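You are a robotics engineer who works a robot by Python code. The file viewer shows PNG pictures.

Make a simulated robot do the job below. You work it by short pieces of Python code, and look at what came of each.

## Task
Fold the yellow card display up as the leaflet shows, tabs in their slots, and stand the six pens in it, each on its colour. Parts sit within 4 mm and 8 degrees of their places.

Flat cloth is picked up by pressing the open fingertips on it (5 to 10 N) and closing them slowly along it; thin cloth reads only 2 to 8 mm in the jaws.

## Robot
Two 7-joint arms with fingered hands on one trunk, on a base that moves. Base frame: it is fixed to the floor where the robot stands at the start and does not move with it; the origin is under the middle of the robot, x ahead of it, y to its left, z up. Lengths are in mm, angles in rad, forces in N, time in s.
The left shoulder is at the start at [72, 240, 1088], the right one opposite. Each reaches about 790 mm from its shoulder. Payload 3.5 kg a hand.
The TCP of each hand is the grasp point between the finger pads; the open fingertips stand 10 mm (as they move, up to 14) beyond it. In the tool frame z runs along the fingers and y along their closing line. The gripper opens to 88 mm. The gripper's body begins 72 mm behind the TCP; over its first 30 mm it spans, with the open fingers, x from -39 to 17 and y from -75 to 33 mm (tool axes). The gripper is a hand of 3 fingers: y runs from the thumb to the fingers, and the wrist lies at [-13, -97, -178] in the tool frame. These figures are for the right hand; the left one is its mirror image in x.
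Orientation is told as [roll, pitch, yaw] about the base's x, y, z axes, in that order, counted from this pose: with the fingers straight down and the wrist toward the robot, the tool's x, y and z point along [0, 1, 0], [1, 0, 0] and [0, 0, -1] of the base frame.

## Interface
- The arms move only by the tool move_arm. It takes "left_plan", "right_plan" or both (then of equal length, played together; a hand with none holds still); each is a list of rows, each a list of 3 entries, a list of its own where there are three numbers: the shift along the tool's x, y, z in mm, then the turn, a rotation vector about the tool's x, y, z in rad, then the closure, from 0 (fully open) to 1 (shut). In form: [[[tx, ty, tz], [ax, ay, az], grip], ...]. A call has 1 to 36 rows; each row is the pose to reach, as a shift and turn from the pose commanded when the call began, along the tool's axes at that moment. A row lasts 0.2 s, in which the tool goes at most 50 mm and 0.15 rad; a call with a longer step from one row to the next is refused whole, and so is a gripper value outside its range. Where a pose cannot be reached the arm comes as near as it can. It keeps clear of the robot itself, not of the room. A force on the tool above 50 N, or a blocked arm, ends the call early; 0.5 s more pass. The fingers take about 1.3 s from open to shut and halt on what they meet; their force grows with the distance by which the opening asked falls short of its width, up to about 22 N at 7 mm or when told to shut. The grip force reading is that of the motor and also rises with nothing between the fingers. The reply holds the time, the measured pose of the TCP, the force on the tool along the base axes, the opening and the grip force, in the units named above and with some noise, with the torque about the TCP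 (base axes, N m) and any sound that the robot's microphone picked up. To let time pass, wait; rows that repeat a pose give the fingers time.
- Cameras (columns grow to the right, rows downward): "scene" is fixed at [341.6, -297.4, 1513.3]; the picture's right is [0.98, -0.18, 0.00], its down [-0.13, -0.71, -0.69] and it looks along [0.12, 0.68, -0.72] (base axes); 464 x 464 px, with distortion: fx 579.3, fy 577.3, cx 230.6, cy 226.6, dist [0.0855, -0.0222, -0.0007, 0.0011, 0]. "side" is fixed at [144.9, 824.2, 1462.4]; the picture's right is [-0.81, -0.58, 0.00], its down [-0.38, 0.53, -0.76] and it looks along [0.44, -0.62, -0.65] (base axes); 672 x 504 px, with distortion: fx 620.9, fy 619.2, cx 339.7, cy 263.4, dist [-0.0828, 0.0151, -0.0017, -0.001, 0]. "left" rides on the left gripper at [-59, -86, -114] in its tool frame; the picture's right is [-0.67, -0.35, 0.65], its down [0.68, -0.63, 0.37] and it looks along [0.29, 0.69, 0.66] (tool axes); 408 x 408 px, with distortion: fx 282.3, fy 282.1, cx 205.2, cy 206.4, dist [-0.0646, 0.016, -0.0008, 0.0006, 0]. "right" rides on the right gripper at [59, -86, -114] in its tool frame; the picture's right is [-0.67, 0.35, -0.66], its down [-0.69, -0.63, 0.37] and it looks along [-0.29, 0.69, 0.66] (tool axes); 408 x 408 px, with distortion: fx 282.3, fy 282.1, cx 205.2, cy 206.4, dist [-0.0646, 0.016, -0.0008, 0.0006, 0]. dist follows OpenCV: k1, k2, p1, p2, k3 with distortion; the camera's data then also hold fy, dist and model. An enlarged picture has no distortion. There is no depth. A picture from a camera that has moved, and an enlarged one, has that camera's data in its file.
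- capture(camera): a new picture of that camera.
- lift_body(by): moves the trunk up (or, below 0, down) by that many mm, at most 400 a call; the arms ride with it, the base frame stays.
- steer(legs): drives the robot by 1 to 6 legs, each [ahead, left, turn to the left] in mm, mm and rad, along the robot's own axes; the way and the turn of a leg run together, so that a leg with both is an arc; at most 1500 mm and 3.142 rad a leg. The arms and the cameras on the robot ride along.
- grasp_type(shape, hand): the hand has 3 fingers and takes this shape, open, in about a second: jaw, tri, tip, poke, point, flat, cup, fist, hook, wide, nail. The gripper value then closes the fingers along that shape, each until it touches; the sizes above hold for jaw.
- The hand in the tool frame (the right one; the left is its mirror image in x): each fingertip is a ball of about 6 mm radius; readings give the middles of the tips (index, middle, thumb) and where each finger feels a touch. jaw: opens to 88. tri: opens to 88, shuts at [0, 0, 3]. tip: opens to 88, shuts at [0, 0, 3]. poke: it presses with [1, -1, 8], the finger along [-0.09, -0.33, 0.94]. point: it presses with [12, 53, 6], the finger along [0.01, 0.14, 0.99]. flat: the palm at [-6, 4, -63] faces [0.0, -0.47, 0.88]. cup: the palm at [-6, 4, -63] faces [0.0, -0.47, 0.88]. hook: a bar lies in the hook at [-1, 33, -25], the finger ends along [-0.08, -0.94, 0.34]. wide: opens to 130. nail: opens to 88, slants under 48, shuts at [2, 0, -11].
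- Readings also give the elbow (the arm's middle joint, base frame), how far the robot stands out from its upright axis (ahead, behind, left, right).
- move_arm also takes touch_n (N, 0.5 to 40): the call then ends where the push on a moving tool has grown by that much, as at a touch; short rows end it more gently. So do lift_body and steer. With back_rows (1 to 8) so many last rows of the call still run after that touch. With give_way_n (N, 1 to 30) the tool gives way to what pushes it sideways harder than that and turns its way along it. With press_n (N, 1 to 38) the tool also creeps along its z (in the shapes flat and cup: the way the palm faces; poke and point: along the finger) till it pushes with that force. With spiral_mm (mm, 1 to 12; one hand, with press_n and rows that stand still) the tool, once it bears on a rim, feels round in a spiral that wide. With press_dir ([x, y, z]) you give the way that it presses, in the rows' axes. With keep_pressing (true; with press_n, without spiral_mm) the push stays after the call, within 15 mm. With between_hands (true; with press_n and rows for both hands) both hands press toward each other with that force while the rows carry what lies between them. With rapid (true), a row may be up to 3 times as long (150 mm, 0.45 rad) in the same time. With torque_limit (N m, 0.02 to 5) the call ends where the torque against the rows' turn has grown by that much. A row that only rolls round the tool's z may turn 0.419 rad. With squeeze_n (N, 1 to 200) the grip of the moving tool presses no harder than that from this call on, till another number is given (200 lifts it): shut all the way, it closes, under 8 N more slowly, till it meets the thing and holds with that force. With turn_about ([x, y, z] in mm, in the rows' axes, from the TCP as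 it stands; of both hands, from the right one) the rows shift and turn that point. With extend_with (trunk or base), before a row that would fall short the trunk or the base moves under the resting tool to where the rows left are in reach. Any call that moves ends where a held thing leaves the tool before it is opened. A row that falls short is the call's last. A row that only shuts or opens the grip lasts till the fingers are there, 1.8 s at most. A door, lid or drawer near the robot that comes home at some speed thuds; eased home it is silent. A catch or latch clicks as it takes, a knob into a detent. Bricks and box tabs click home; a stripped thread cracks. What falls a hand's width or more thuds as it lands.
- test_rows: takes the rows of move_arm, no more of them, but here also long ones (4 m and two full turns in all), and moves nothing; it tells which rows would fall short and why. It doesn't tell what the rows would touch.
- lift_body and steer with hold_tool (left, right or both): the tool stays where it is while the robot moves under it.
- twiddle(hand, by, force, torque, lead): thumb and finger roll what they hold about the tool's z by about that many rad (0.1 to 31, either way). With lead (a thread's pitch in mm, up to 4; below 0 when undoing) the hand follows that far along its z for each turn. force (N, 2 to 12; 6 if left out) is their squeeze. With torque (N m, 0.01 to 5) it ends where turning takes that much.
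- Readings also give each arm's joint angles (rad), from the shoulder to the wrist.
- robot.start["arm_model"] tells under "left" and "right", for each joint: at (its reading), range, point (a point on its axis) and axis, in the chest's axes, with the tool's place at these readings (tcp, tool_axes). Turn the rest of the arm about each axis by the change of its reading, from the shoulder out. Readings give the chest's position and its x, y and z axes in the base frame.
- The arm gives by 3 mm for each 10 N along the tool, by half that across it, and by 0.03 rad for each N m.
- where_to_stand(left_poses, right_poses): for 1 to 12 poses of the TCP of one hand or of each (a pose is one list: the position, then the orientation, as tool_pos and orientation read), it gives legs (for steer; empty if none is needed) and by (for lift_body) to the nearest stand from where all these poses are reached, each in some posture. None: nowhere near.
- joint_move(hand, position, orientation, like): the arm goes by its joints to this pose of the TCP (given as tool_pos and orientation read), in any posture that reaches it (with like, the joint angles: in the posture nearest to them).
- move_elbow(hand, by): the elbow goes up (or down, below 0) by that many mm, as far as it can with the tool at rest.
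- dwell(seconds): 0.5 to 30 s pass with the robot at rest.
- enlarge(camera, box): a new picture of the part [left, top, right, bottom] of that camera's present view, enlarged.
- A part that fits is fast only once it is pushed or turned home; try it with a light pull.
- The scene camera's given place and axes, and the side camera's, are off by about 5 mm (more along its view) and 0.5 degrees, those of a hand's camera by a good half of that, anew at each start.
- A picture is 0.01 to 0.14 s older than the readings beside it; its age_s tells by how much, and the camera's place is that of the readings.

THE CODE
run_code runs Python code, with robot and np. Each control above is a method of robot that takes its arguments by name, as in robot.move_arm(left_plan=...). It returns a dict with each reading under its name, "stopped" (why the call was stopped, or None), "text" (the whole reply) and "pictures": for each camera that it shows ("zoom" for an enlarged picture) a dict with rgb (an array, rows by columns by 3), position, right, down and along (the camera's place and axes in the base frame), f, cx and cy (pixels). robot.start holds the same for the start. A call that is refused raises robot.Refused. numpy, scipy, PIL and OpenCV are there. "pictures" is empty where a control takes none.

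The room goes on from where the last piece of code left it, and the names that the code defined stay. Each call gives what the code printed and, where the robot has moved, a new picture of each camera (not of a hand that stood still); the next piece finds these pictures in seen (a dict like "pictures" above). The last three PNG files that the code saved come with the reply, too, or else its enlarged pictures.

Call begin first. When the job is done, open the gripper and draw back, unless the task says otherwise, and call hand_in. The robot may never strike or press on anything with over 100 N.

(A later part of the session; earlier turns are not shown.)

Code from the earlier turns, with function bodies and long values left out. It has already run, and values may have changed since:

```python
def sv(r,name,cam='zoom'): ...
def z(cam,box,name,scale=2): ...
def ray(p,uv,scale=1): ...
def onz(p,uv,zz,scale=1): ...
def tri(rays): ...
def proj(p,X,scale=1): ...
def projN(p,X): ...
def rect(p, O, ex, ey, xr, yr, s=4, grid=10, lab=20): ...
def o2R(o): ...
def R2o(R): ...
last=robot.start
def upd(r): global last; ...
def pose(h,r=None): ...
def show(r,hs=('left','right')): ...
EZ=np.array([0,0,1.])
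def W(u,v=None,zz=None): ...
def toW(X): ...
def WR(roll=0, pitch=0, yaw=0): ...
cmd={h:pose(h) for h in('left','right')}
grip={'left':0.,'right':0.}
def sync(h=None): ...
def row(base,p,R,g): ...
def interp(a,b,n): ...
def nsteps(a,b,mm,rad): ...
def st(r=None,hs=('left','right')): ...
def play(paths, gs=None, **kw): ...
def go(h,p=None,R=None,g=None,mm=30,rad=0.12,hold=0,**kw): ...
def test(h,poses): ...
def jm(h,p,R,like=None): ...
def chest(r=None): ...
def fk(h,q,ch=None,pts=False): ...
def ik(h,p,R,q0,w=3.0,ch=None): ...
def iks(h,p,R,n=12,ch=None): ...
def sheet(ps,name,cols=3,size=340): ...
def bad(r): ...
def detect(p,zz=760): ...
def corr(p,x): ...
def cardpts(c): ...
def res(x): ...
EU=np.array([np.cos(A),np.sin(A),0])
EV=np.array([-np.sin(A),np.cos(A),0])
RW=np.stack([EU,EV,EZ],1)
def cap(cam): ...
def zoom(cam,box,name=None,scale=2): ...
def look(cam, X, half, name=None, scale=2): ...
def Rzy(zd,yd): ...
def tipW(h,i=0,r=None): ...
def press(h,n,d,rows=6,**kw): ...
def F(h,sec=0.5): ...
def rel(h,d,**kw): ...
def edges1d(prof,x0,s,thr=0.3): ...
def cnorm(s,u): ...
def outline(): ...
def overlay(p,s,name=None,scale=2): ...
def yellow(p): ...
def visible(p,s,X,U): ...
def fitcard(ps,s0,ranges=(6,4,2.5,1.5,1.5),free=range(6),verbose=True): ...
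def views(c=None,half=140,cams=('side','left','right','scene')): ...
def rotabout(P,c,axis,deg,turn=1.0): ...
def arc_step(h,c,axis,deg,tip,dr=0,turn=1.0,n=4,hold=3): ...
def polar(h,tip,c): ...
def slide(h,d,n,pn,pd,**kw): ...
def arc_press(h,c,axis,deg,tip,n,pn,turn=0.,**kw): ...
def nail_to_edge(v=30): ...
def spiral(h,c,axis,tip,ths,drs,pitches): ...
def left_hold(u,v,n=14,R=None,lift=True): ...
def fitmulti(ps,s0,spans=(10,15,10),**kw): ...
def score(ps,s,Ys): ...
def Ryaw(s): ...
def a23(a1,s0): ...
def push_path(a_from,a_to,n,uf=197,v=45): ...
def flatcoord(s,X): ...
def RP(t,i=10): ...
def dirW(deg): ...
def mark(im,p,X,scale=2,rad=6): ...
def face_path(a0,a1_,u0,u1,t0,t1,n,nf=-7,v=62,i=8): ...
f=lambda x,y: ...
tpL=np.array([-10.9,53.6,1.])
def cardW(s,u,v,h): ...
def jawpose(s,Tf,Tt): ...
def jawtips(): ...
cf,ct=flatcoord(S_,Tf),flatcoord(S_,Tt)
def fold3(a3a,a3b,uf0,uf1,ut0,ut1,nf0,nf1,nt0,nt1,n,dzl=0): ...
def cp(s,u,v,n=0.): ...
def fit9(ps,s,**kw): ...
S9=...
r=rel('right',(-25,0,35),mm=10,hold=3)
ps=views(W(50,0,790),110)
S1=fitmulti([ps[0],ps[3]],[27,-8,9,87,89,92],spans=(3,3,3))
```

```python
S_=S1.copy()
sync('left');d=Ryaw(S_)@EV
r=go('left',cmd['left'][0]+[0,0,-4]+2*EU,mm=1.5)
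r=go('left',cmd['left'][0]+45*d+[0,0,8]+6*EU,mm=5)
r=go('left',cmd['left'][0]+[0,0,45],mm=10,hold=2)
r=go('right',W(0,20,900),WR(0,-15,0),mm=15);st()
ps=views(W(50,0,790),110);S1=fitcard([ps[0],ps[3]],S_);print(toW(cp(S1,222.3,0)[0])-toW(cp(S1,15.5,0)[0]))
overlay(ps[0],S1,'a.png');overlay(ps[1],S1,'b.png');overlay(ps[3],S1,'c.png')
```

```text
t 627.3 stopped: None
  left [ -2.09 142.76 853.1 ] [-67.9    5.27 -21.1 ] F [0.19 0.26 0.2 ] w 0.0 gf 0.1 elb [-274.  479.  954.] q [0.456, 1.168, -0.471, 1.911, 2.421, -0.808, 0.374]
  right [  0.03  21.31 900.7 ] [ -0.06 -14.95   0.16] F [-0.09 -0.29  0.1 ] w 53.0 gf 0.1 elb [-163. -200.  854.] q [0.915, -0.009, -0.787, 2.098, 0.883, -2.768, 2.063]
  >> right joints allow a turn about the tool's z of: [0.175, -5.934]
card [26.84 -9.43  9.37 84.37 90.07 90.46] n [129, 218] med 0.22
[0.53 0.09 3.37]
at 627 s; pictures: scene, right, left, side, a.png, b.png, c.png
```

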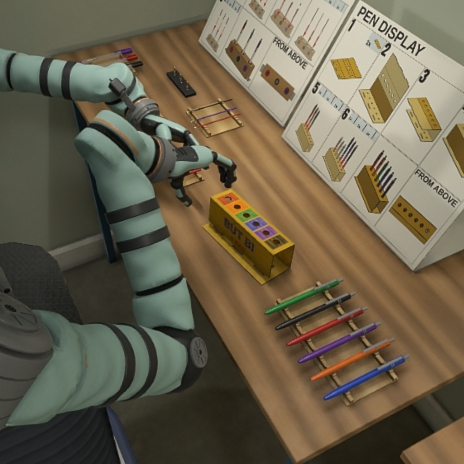

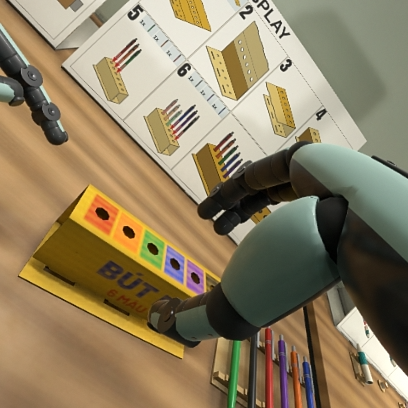

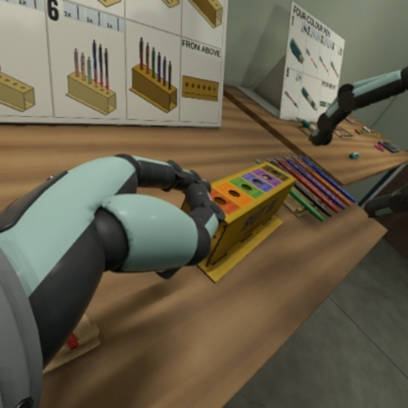

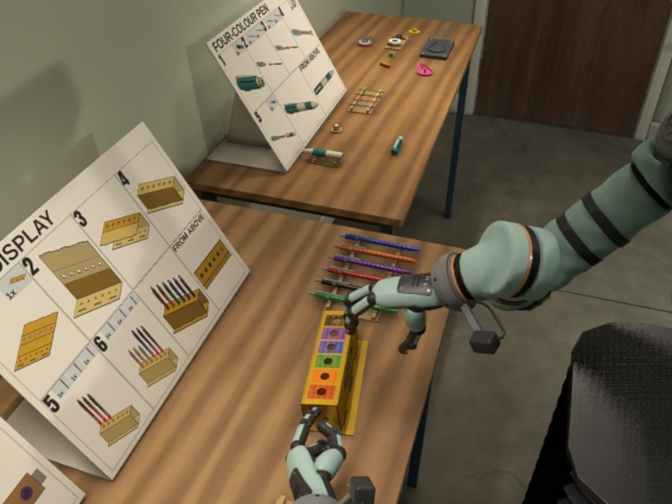

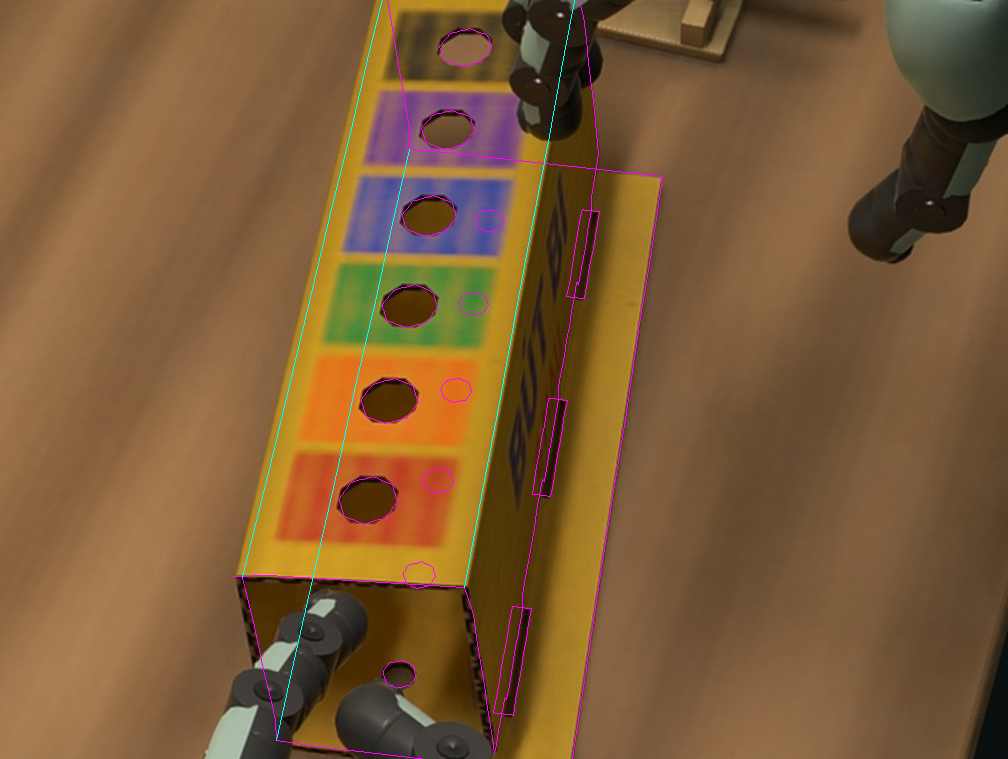

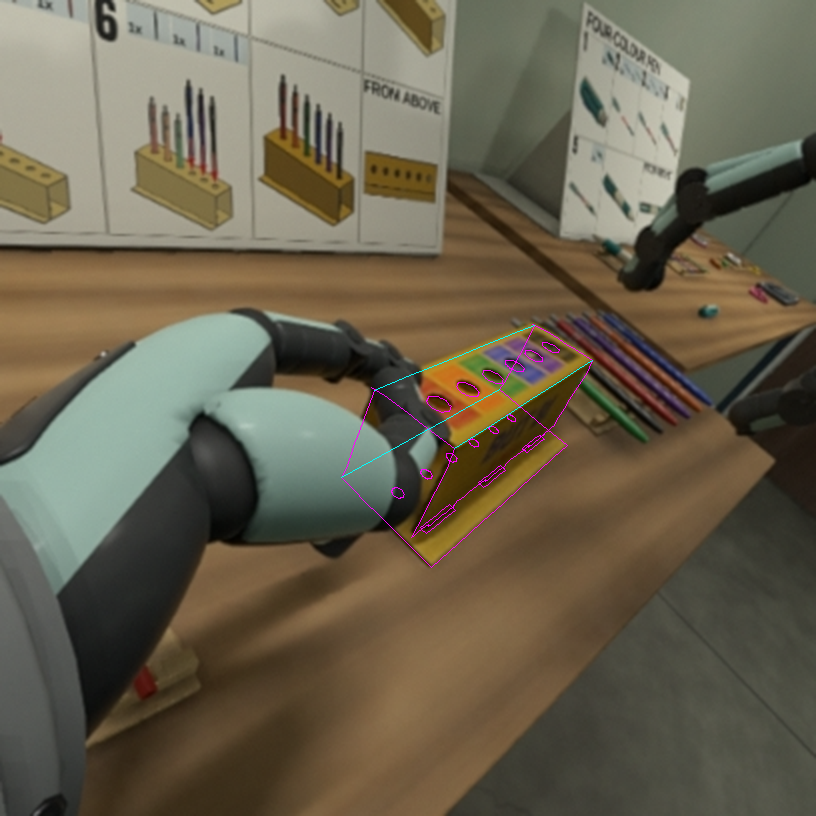

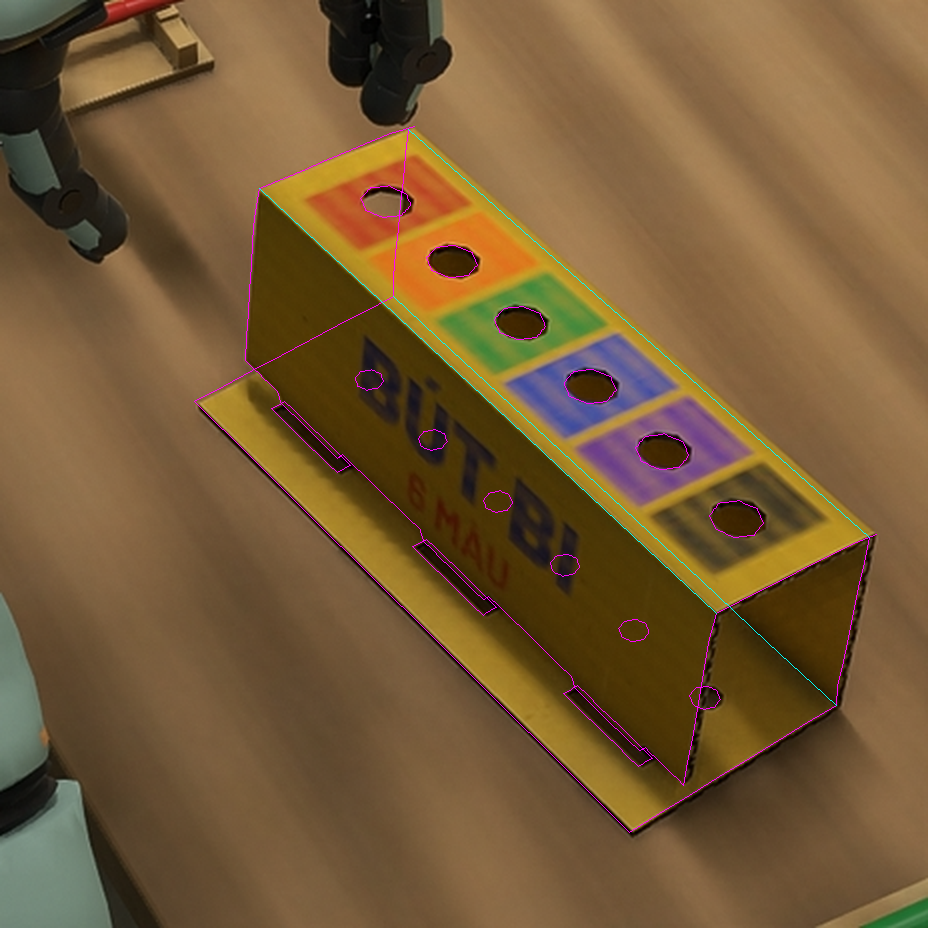

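```python
S_=S1.copy()
r=go('left',W(-20,230,900),WR(-40,5,-25),mm=20)
RT=Ryaw(S_)@WR(0,-15,0);r=go('right',g=0.15,hold=2)
tf=np.array([-2,50.3-44.5*0.15,3.])
r=go('right',cp(S_,123,0,-16)[0]-RT@tf,RT,mm=15,hold=2)
r=go('right',cp(S_,123,0,-3)[0]-RT@tf,RT,mm=1,touch_n=3);st(hs=['right'])
print(F('right'))
ps=views(W(55,-10,790),110,cams=('side','scene'));S1=fitcard(ps,S_)
eu_c=Ryaw(S_)@EU
r=go('right',cmd['right'][0]-4*eu_c-0.8*EZ,mm=0.5,hold=3);st(hs=['right'])
ps=views(W(55,-10,790),110,cams=('side','scene'));S1=fitcard(ps,S1);print(toW(cp(S1,222.3,0)[0])-toW(cp(S1,15.5,0)[0]))
look('scene',cp(S1,20,-65)[0]+[0,0,10],45,'a.png');look('side',cp(S1,20,65)[0]+[0,0,10],50,'b.png');look('right',cp(S1,15,50)[0],50,'c.png')
```

```text
t 635.1 stopped: stopped in row 14 (right hand): the force on the tool changed by as much as was asked; the commanded pose now lies on the row's line, as far along as the tool got
  right [ 48.05  -5.12 817.  ] [  0.11 -15.13   9.15] F [ 1.56 -0.71  2.4 ] w 73.3 gf 0.1 elb [-122. -320.  892.] q [1.026, 0.433, -1.03, 2.026, 0.716, -1.984, 1.874]
  >> right_touch: [[5.4, 41.1, 7.7], [-10.7, 45.6, 10.0], -]
  >> right joints allow a turn about the tool's z of: [1.047, -5.411]
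  >> stopped in row 14 (right hand): the force on the tool changed by as much as was asked; the commanded pose now lies on the row's line, as far along as the tool got
[ 0.19 -0.51  2.59]
card [26.87 -9.08  9.47 84.2  89.84 90.35] n [132, 157] med 0.23
t 638.3 stopped: None
  right [ 42.52  -5.34 816.4 ] [  0.11 -15.36   9.21] F [0.01 0.49 3.14] w 71.9 gf 0.1 elb [-122. -322.  894.] q [1.018, 0.435, -1.031, 2.042, 0.712, -1.995, 1.88]
  >> right_touch: [-, [-8.7, 44.7, 10.4], -]
  >> right joints allow a turn about the tool's z of: [0.873, -5.585]
card [26.8  -9.33  9.37 88.83 91.28 92.01] n [157, 126] med 0.22
[ 3.13  0.52 -1.16]
at 638 s; pictures: scene, right, left, side, a.png, b.png, c.png
```

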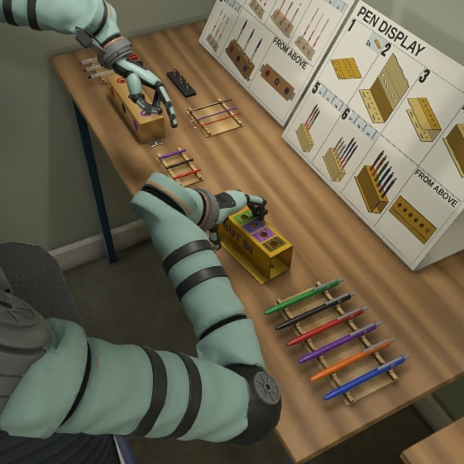

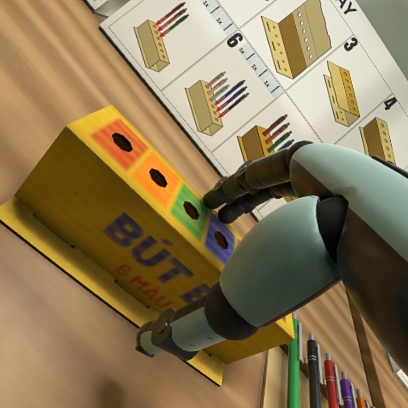

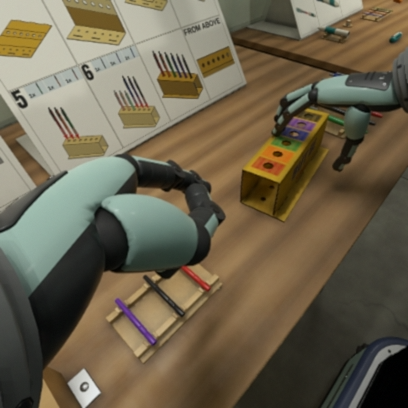

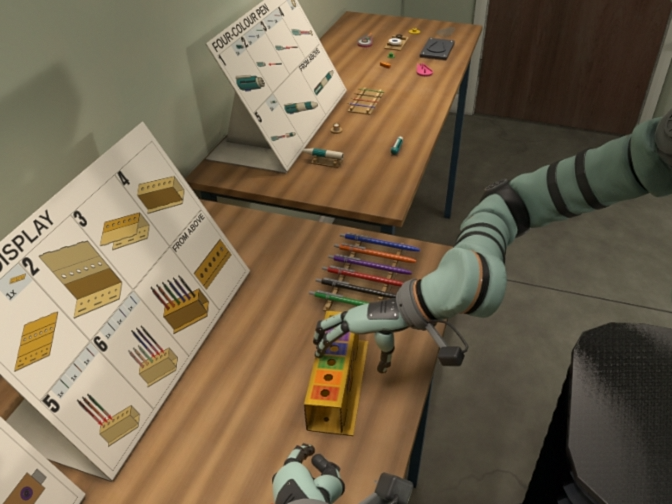

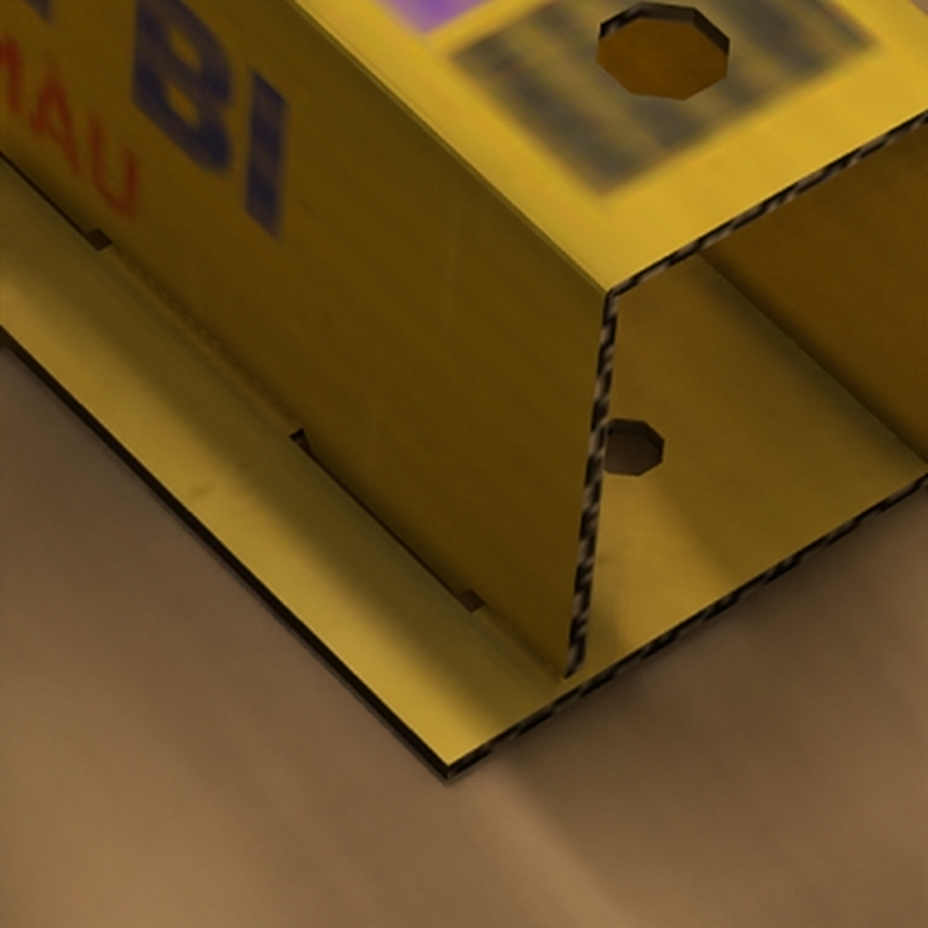

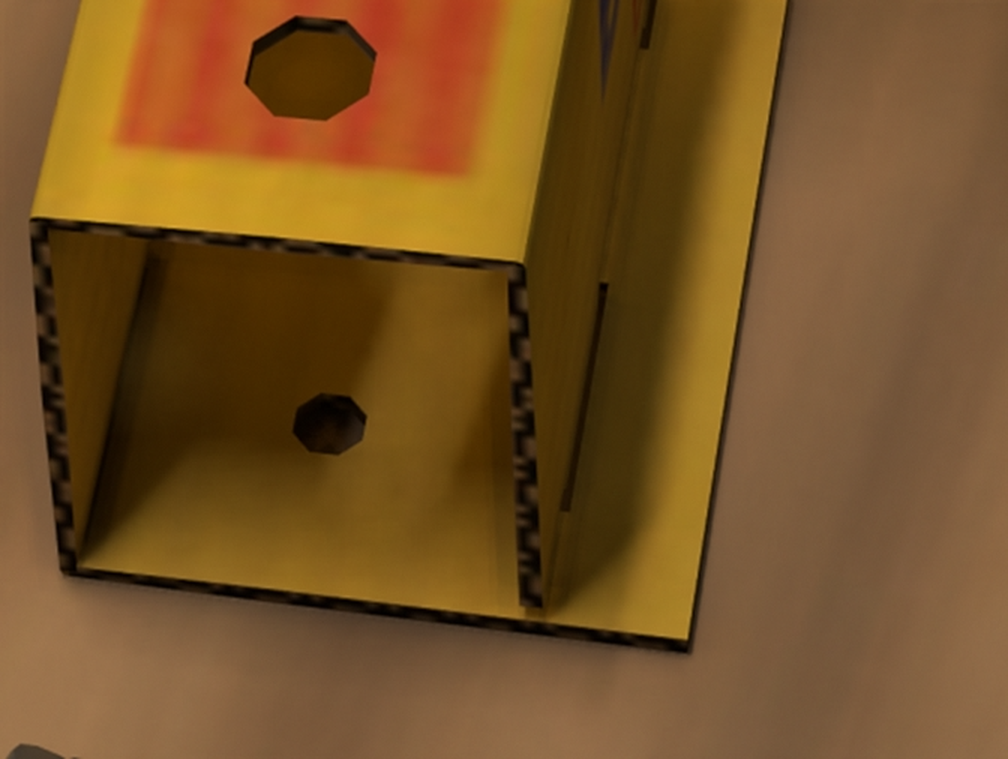

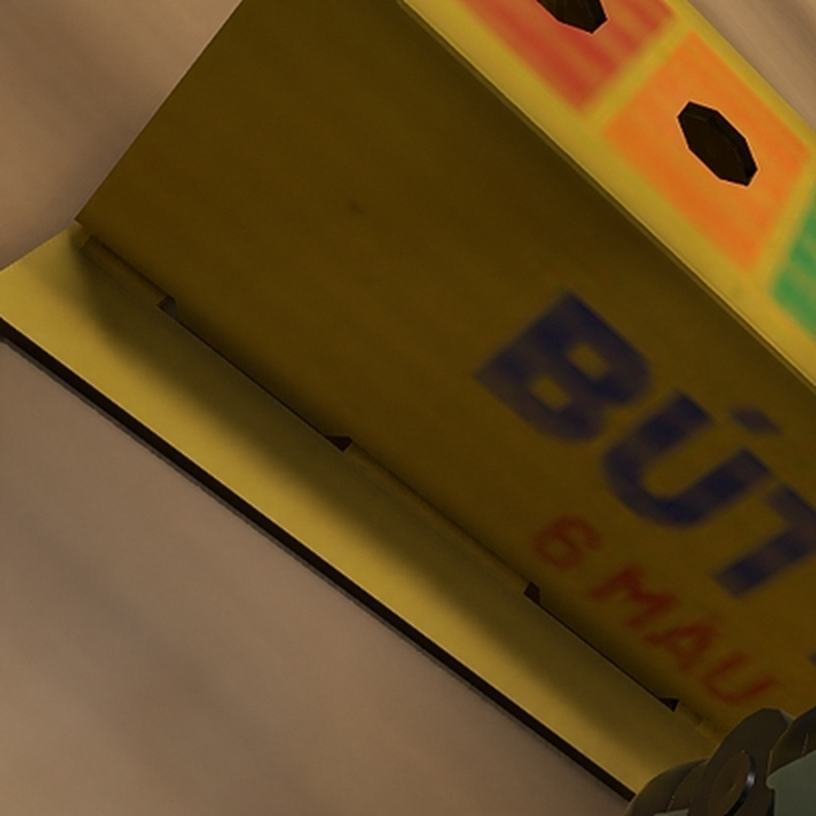

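```python
r=go('right',cmd['right'][0]-1.5*eu_c,mm=0.5,hold=3);st(hs=['right'])
look('side',cp(S1,20,65)[0]+[0,0,10],50,'a.png')
Sq=np.r_[S1[:3],90,90,90]
RLp=Ryaw(S_)@WR(-35,0,-30)
X=cp(Sq,161,52,-7.3)[0]
r=go('left',X+[0,0,40]+30*EV-RLp@tpL,RLp,mm=20)
r=go('left',X+[0,0,10]-RLp@tpL,RLp,mm=8,hold=2);print(tipW('left'),toW(X))
err=X+[0,0,10]-W(tipW('left'));err[2]=0
r=go('left',X+err*0.7+[0,0,-5]-RLp@tpL,RLp,mm=1,touch_n=5);st();print(tipW('left'))
look('side',cp(S1,20,65)[0]+[0,0,20],60,'b.png');look('scene',cp(S1,20,-65)[0]+[0,0,10],45,'c.png')
```

```text
t 639.8 stopped: None
  right [ 41.23  -6.08 816.2 ] [  0.11 -15.36   9.21] F [0.63 0.72 3.48] w 72.0 gf 0.0 elb [-122. -318.  890.] q [1.014, 0.433, -1.031, 2.046, 0.712, -2.0, 1.883]
  >> right_touch: [-, [-8.7, 44.5, 10.3], -]
  >> right joints allow a turn about the tool's z of: [0.873, -5.585]
  >> heard: click, click, click
[ 34.65  45.41 836.85] [ 37.38  45.12 824.85]
t 647.1 stopped: None
  left [ -8.27  71.75 816.8 ] [-35.24  -0.11 -20.53] F [-0.61  0.4   1.5 ] w 0.0 gf 0.0 elb [-220.  453.  956.] q [0.724, 1.094, -0.75, 2.194, 1.258, -0.887, 1.211]
  right [ 41.1   -5.83 816.6 ] [  0.11 -15.47   9.21] F [0.02 1.04 5.  ] w 72.1 gf 0.0 elb [-121. -320.  891.] q [1.016, 0.431, -1.033, 2.046, 0.71, -2.002, 1.883]
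  >> left_touch: [[-10.5, 55.7, 2.5], -, -]
  >> right_touch: [-, [-8.7, 44.9, 9.9], -]
  >> left joints allow a turn about the tool's z of: [0.175, -1.222]
[ 39.62  44.84 824.93]
at 647 s; pictures: scene, left, side, a.png, b.png, c.png
```

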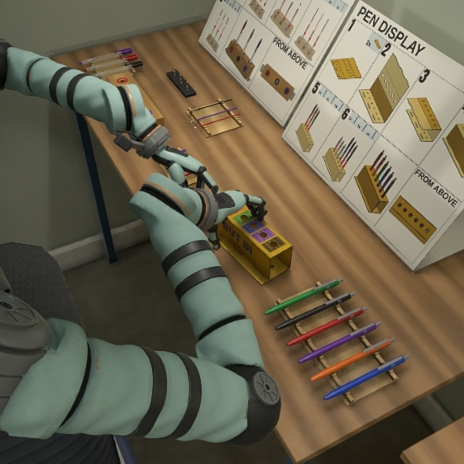

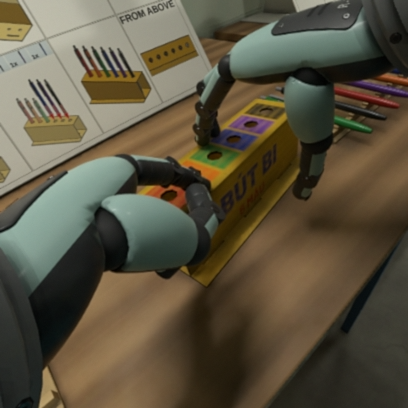

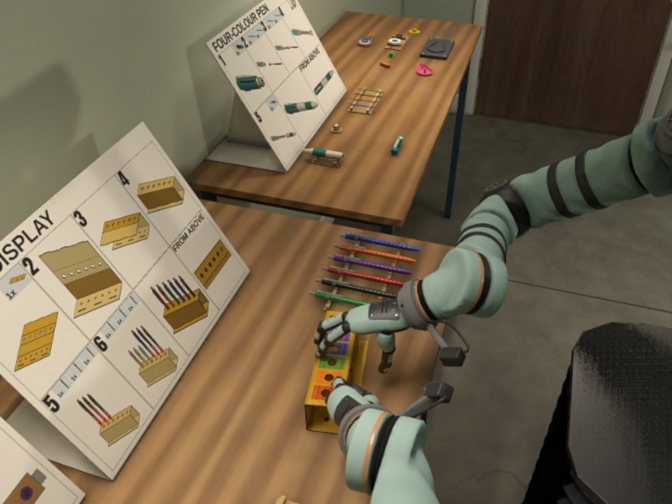

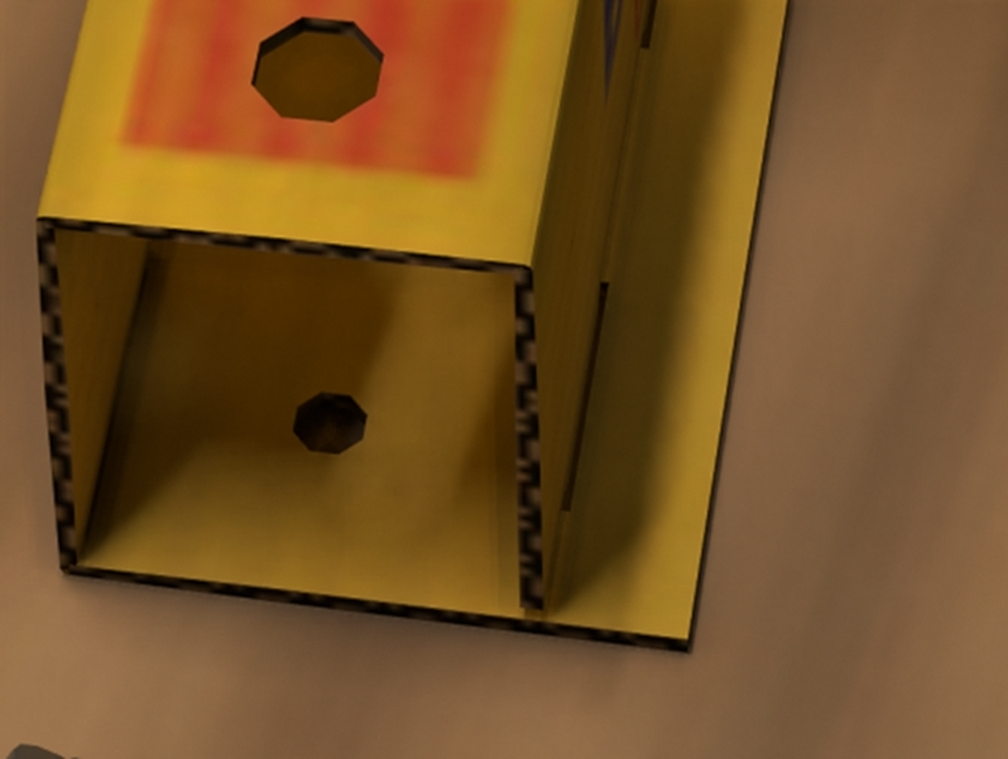

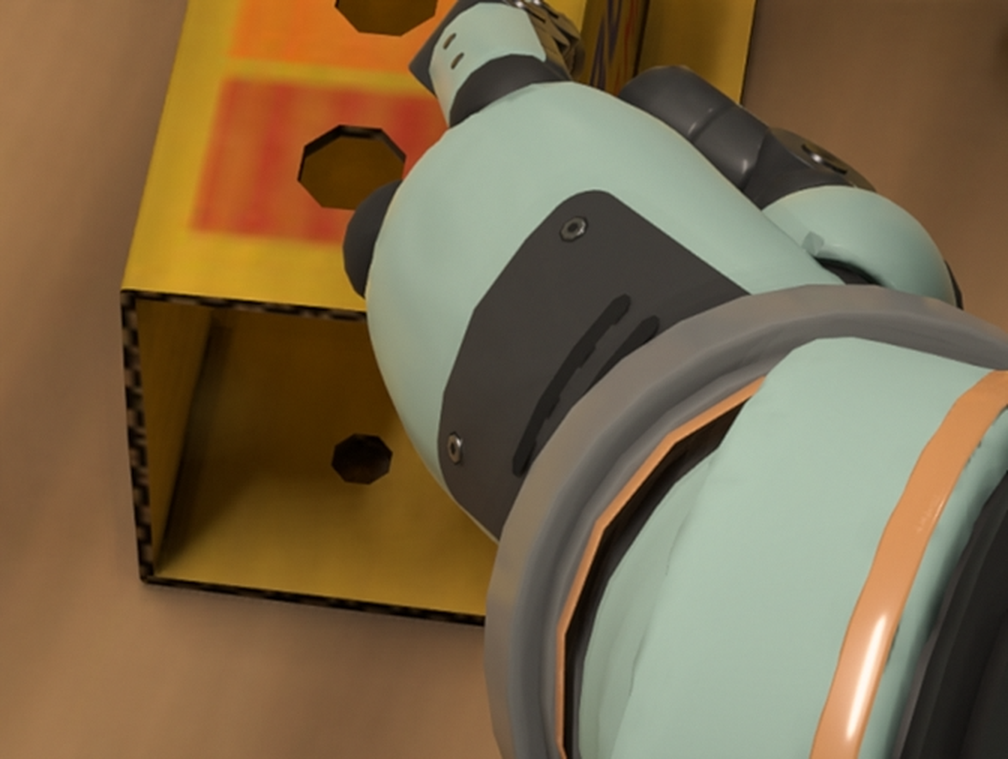

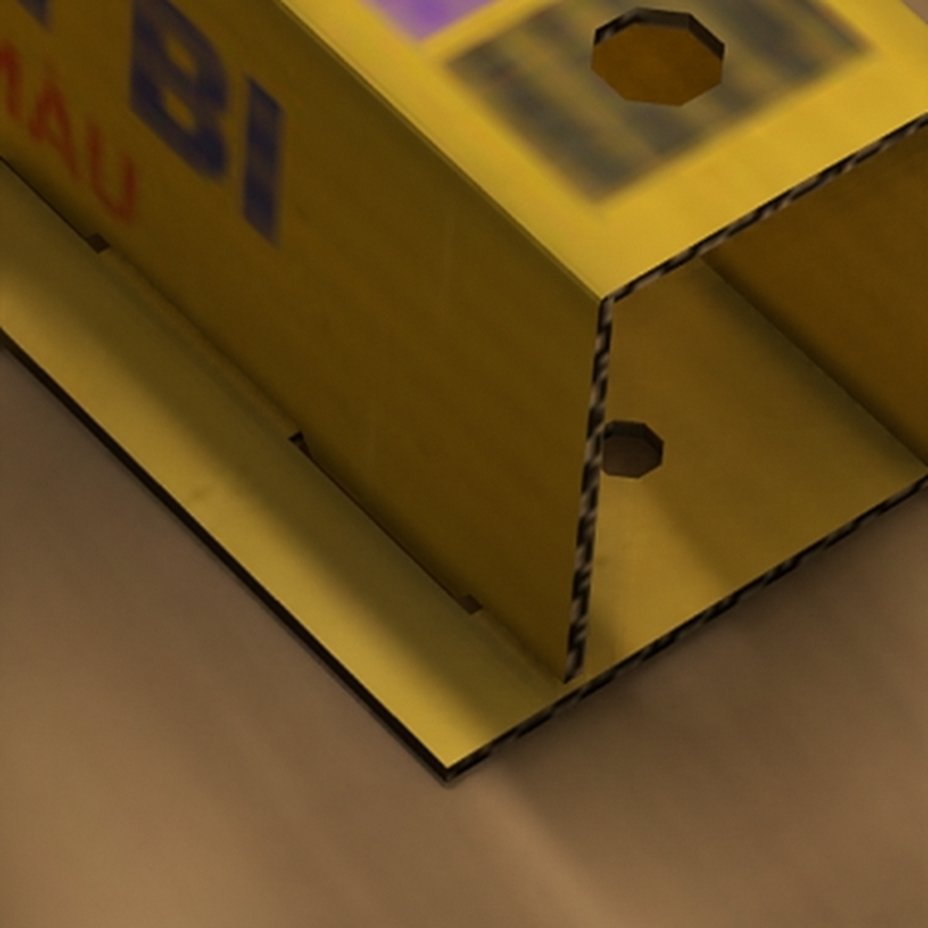

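```python
r=rel('left',(0,0,-3),mm=1,touch_n=4);st(hs=['left']);print(F('left'))
r=rel('left',(0,0,10),mm=1.5);r=rel('left',(-10,40,50),mm=15)
r=rel('right',(0,0,9),mm=1.5);r=rel('right',(-10,0,50),mm=15)
r=go('left',W(-30,250,920),WR(-20,10,-25),mm=25)
r=go('right',W(-10,-80,920),WR(0,10,25),mm=20,hold=3);st()
ps=views(W(55,-10,790),115);S_=fitcard([ps[0],ps[3]],Sq);S2=fitcard([ps[1],ps[2]],Sq)
overlay(ps[0],S_,'a.png');overlay(ps[2],S_,'b.png');look('side',cp(S1,20,65)[0]+[0,0,15],50,'c.png')
```

```text
t 647.9 stopped: None
  left [ -8.58  71.11 816.6 ] [-35.35  -0.46 -20.58] F [-0.01  0.95  3.  ] w 0.0 gf 0.1 elb [-219.  454.  953.] q [0.716, 1.093, -0.75, 2.194, 1.248, -0.878, 1.206]
  >> left_touch: [[-9.4, 56.8, 4.5], -, -]
  >> right_touch: [-, [-9.1, 42.9, 10.0], -]
  >> left joints allow a turn about the tool's z of: [0.175, -1.396]
[-0.46 -0.05  4.04]
t 657.5 stopped: None
  left [-29.56 249.02 921.6 ] [-20.28  10.08 -25.34] F [0.15 0.18 0.09] w 0.2 gf 0.1 elb [-299.  506. 1143.] q [0.723, 1.782, -0.52, 2.185, 2.189, -1.019, 0.599]
  right [-10.75 -81.09 920.2 ] [-0.23 10.37 24.97] F [-0.08  0.04  0.07] w 72.0 gf 0.0 elb [ -90. -368.  974.] q [1.215, 0.663, -0.682, 2.206, 1.878, -2.382, 1.88]
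  >> right joints allow a turn about the tool's z of: [1.745, -1.92]
card [27.17 -8.88  9.42 91.75 89.23 94.3 ] n [177, 6] med 0.16
card [ 26.83 -10.31   9.35  92.33  85.46  99.56] n [130, 137] med 0.22
at 658 s; pictures: scene, right, left, side, a.png, b.png, c.png
```

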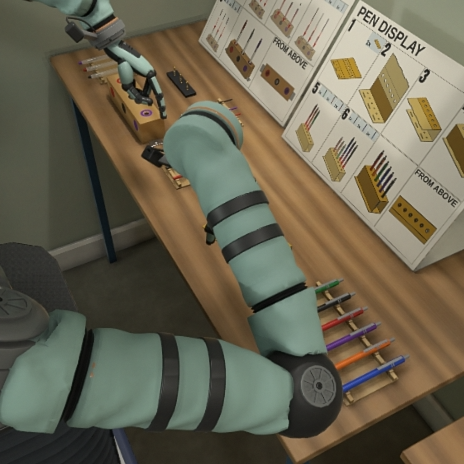

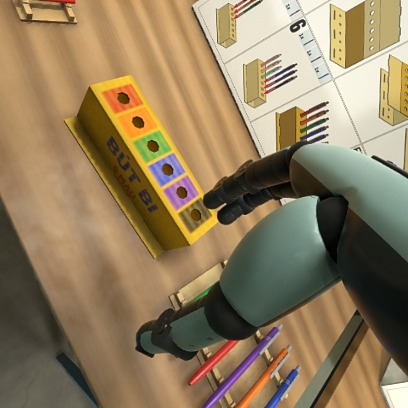

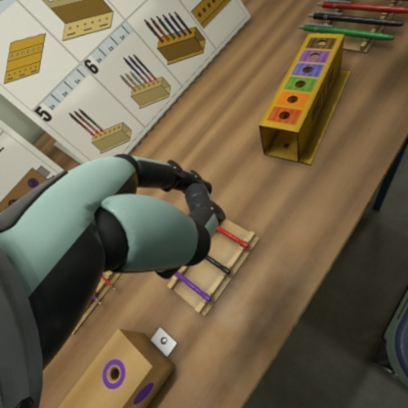

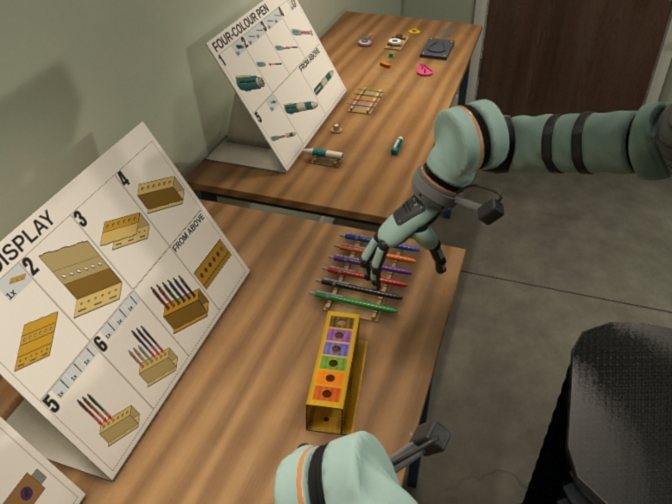

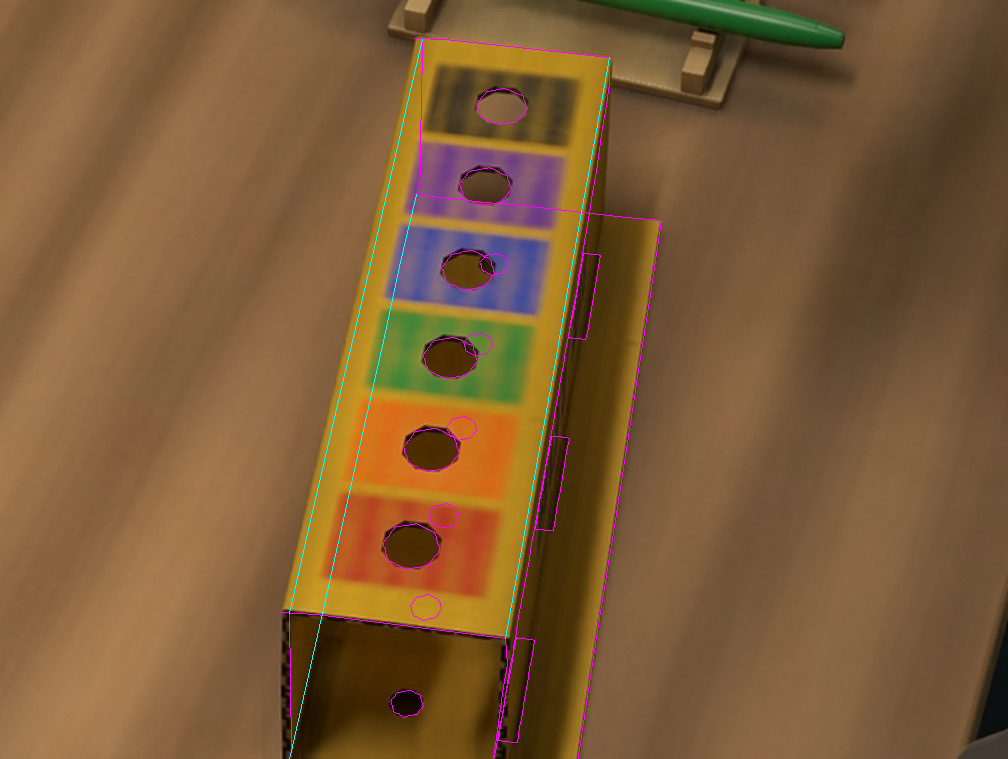

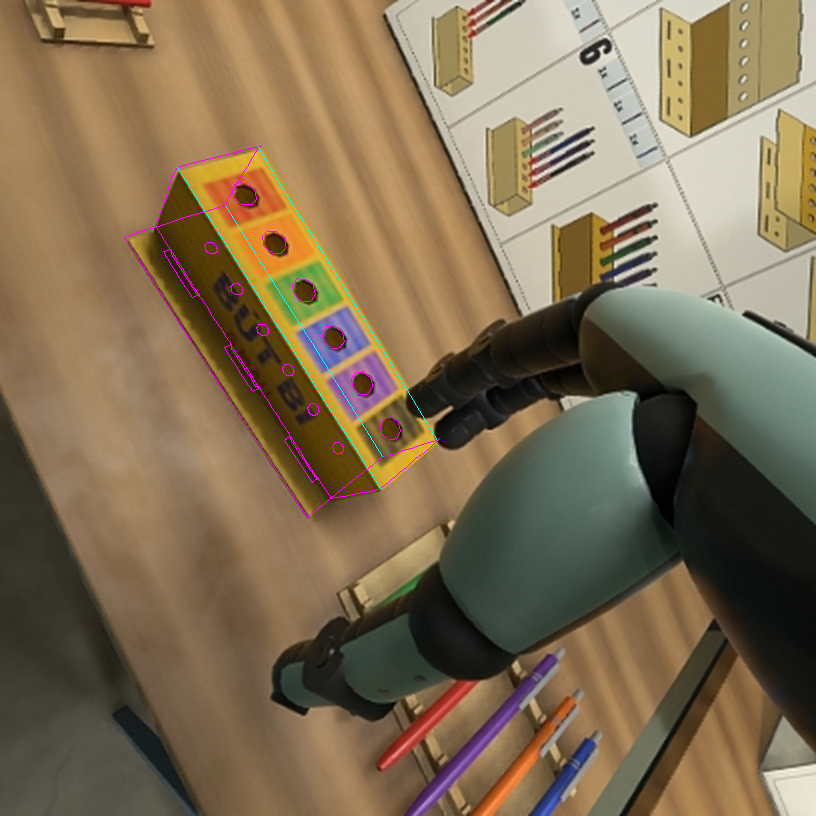

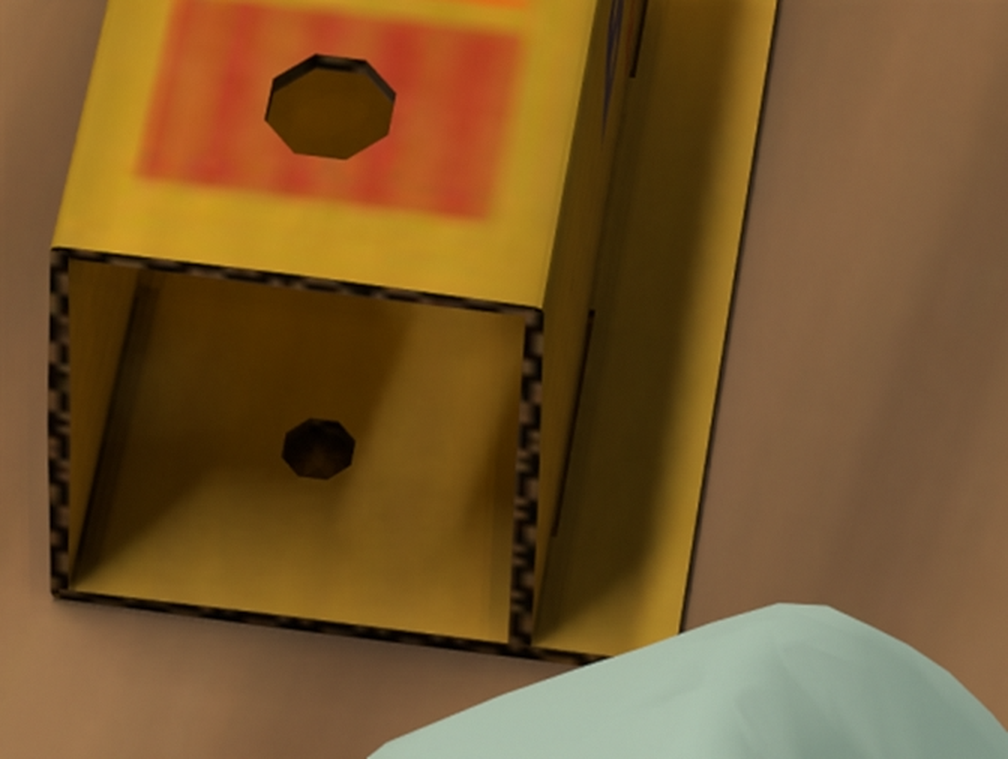

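```python
st()
ps=cap('scene'); pd=cap('side')
import inspect
from PIL import Image
Image.fromarray(ps['rgb']).resize((928,928),Image.LANCZOS).save('a.png')
Image.fromarray(pd['rgb']).resize((1344,1008),Image.LANCZOS).save('b.png')
```

```text
t 657.5 stopped: None
  left [-29.56 249.02 921.6 ] [-20.28  10.08 -25.34] F [0.15 0.18 0.09] w 0.2 gf 0.1 elb [-299.  506. 1143.] q [0.723, 1.782, -0.52, 2.185, 2.189, -1.019, 0.599]
  right [-10.75 -81.09 920.2 ] [-0.23 10.37 24.97] F [-0.08  0.04  0.07] w 72.0 gf 0.0 elb [ -90. -368.  974.] q [1.215, 0.663, -0.682, 2.206, 1.878, -2.382, 1.88]
  >> right joints allow a turn about the tool's z of: [1.745, -1.92]
at 658 s; pictures: a.png, b.png
```

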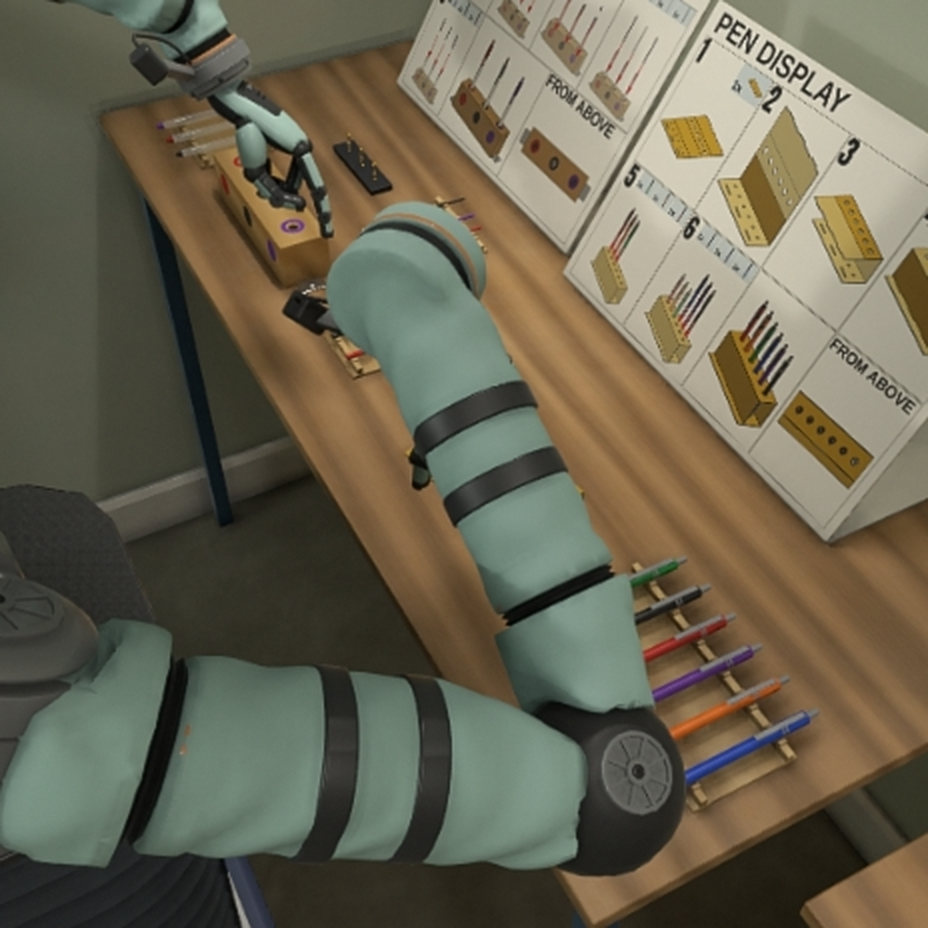

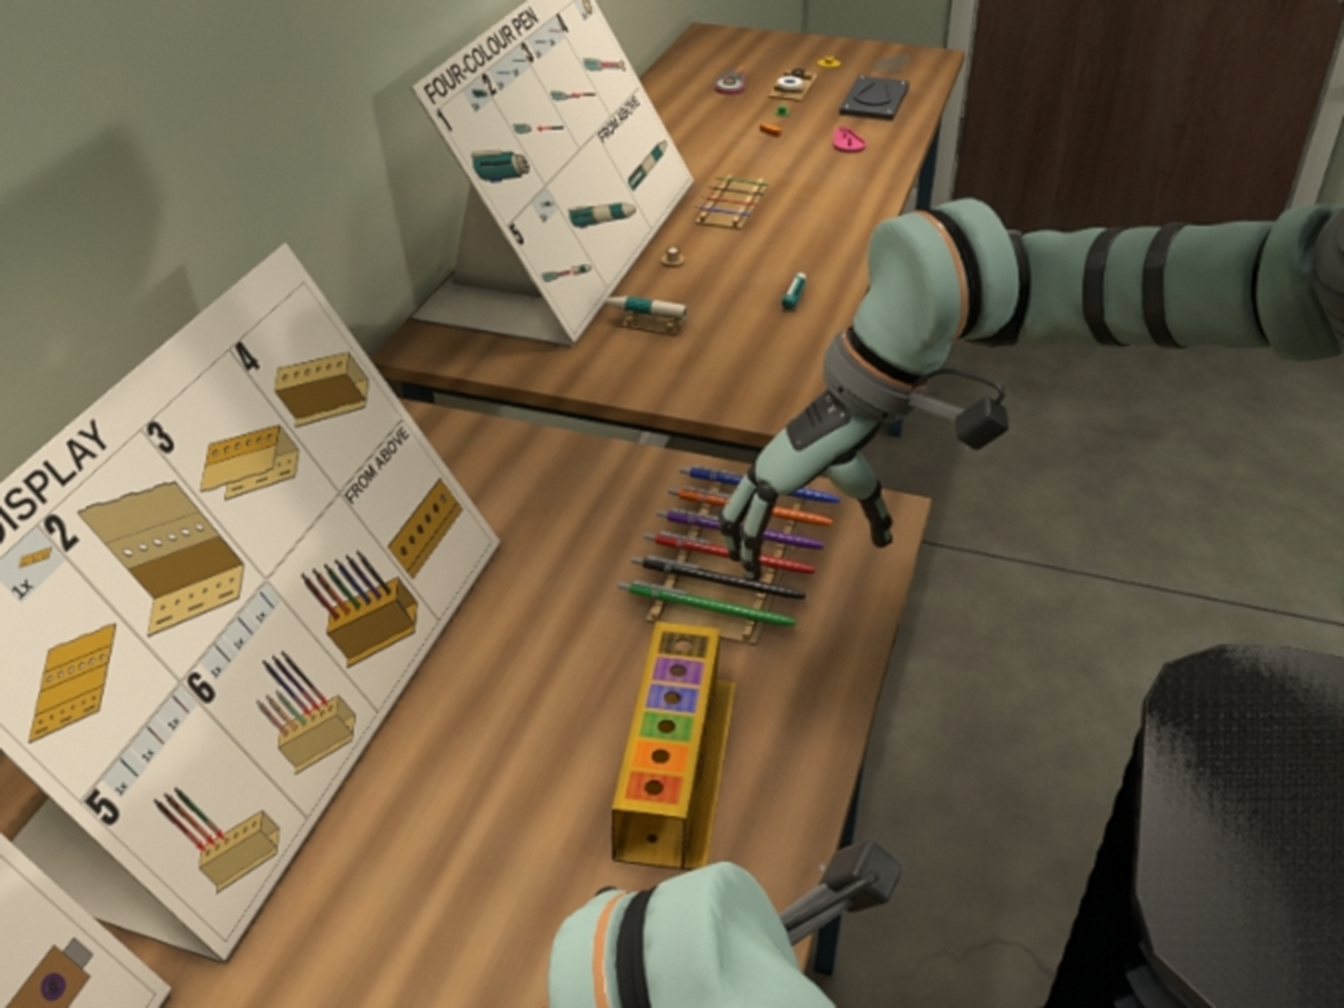

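```python
p1=zoom('scene',[345,140,425,220],'a.png',2)
p2=zoom('side',[300,225,430,325],'b.png',1.5)
p3=zoom('side',[135,235,245,345],'c.png',1.5)
```

```text
at 658 s; pictures: a.png, b.png, c.png
```

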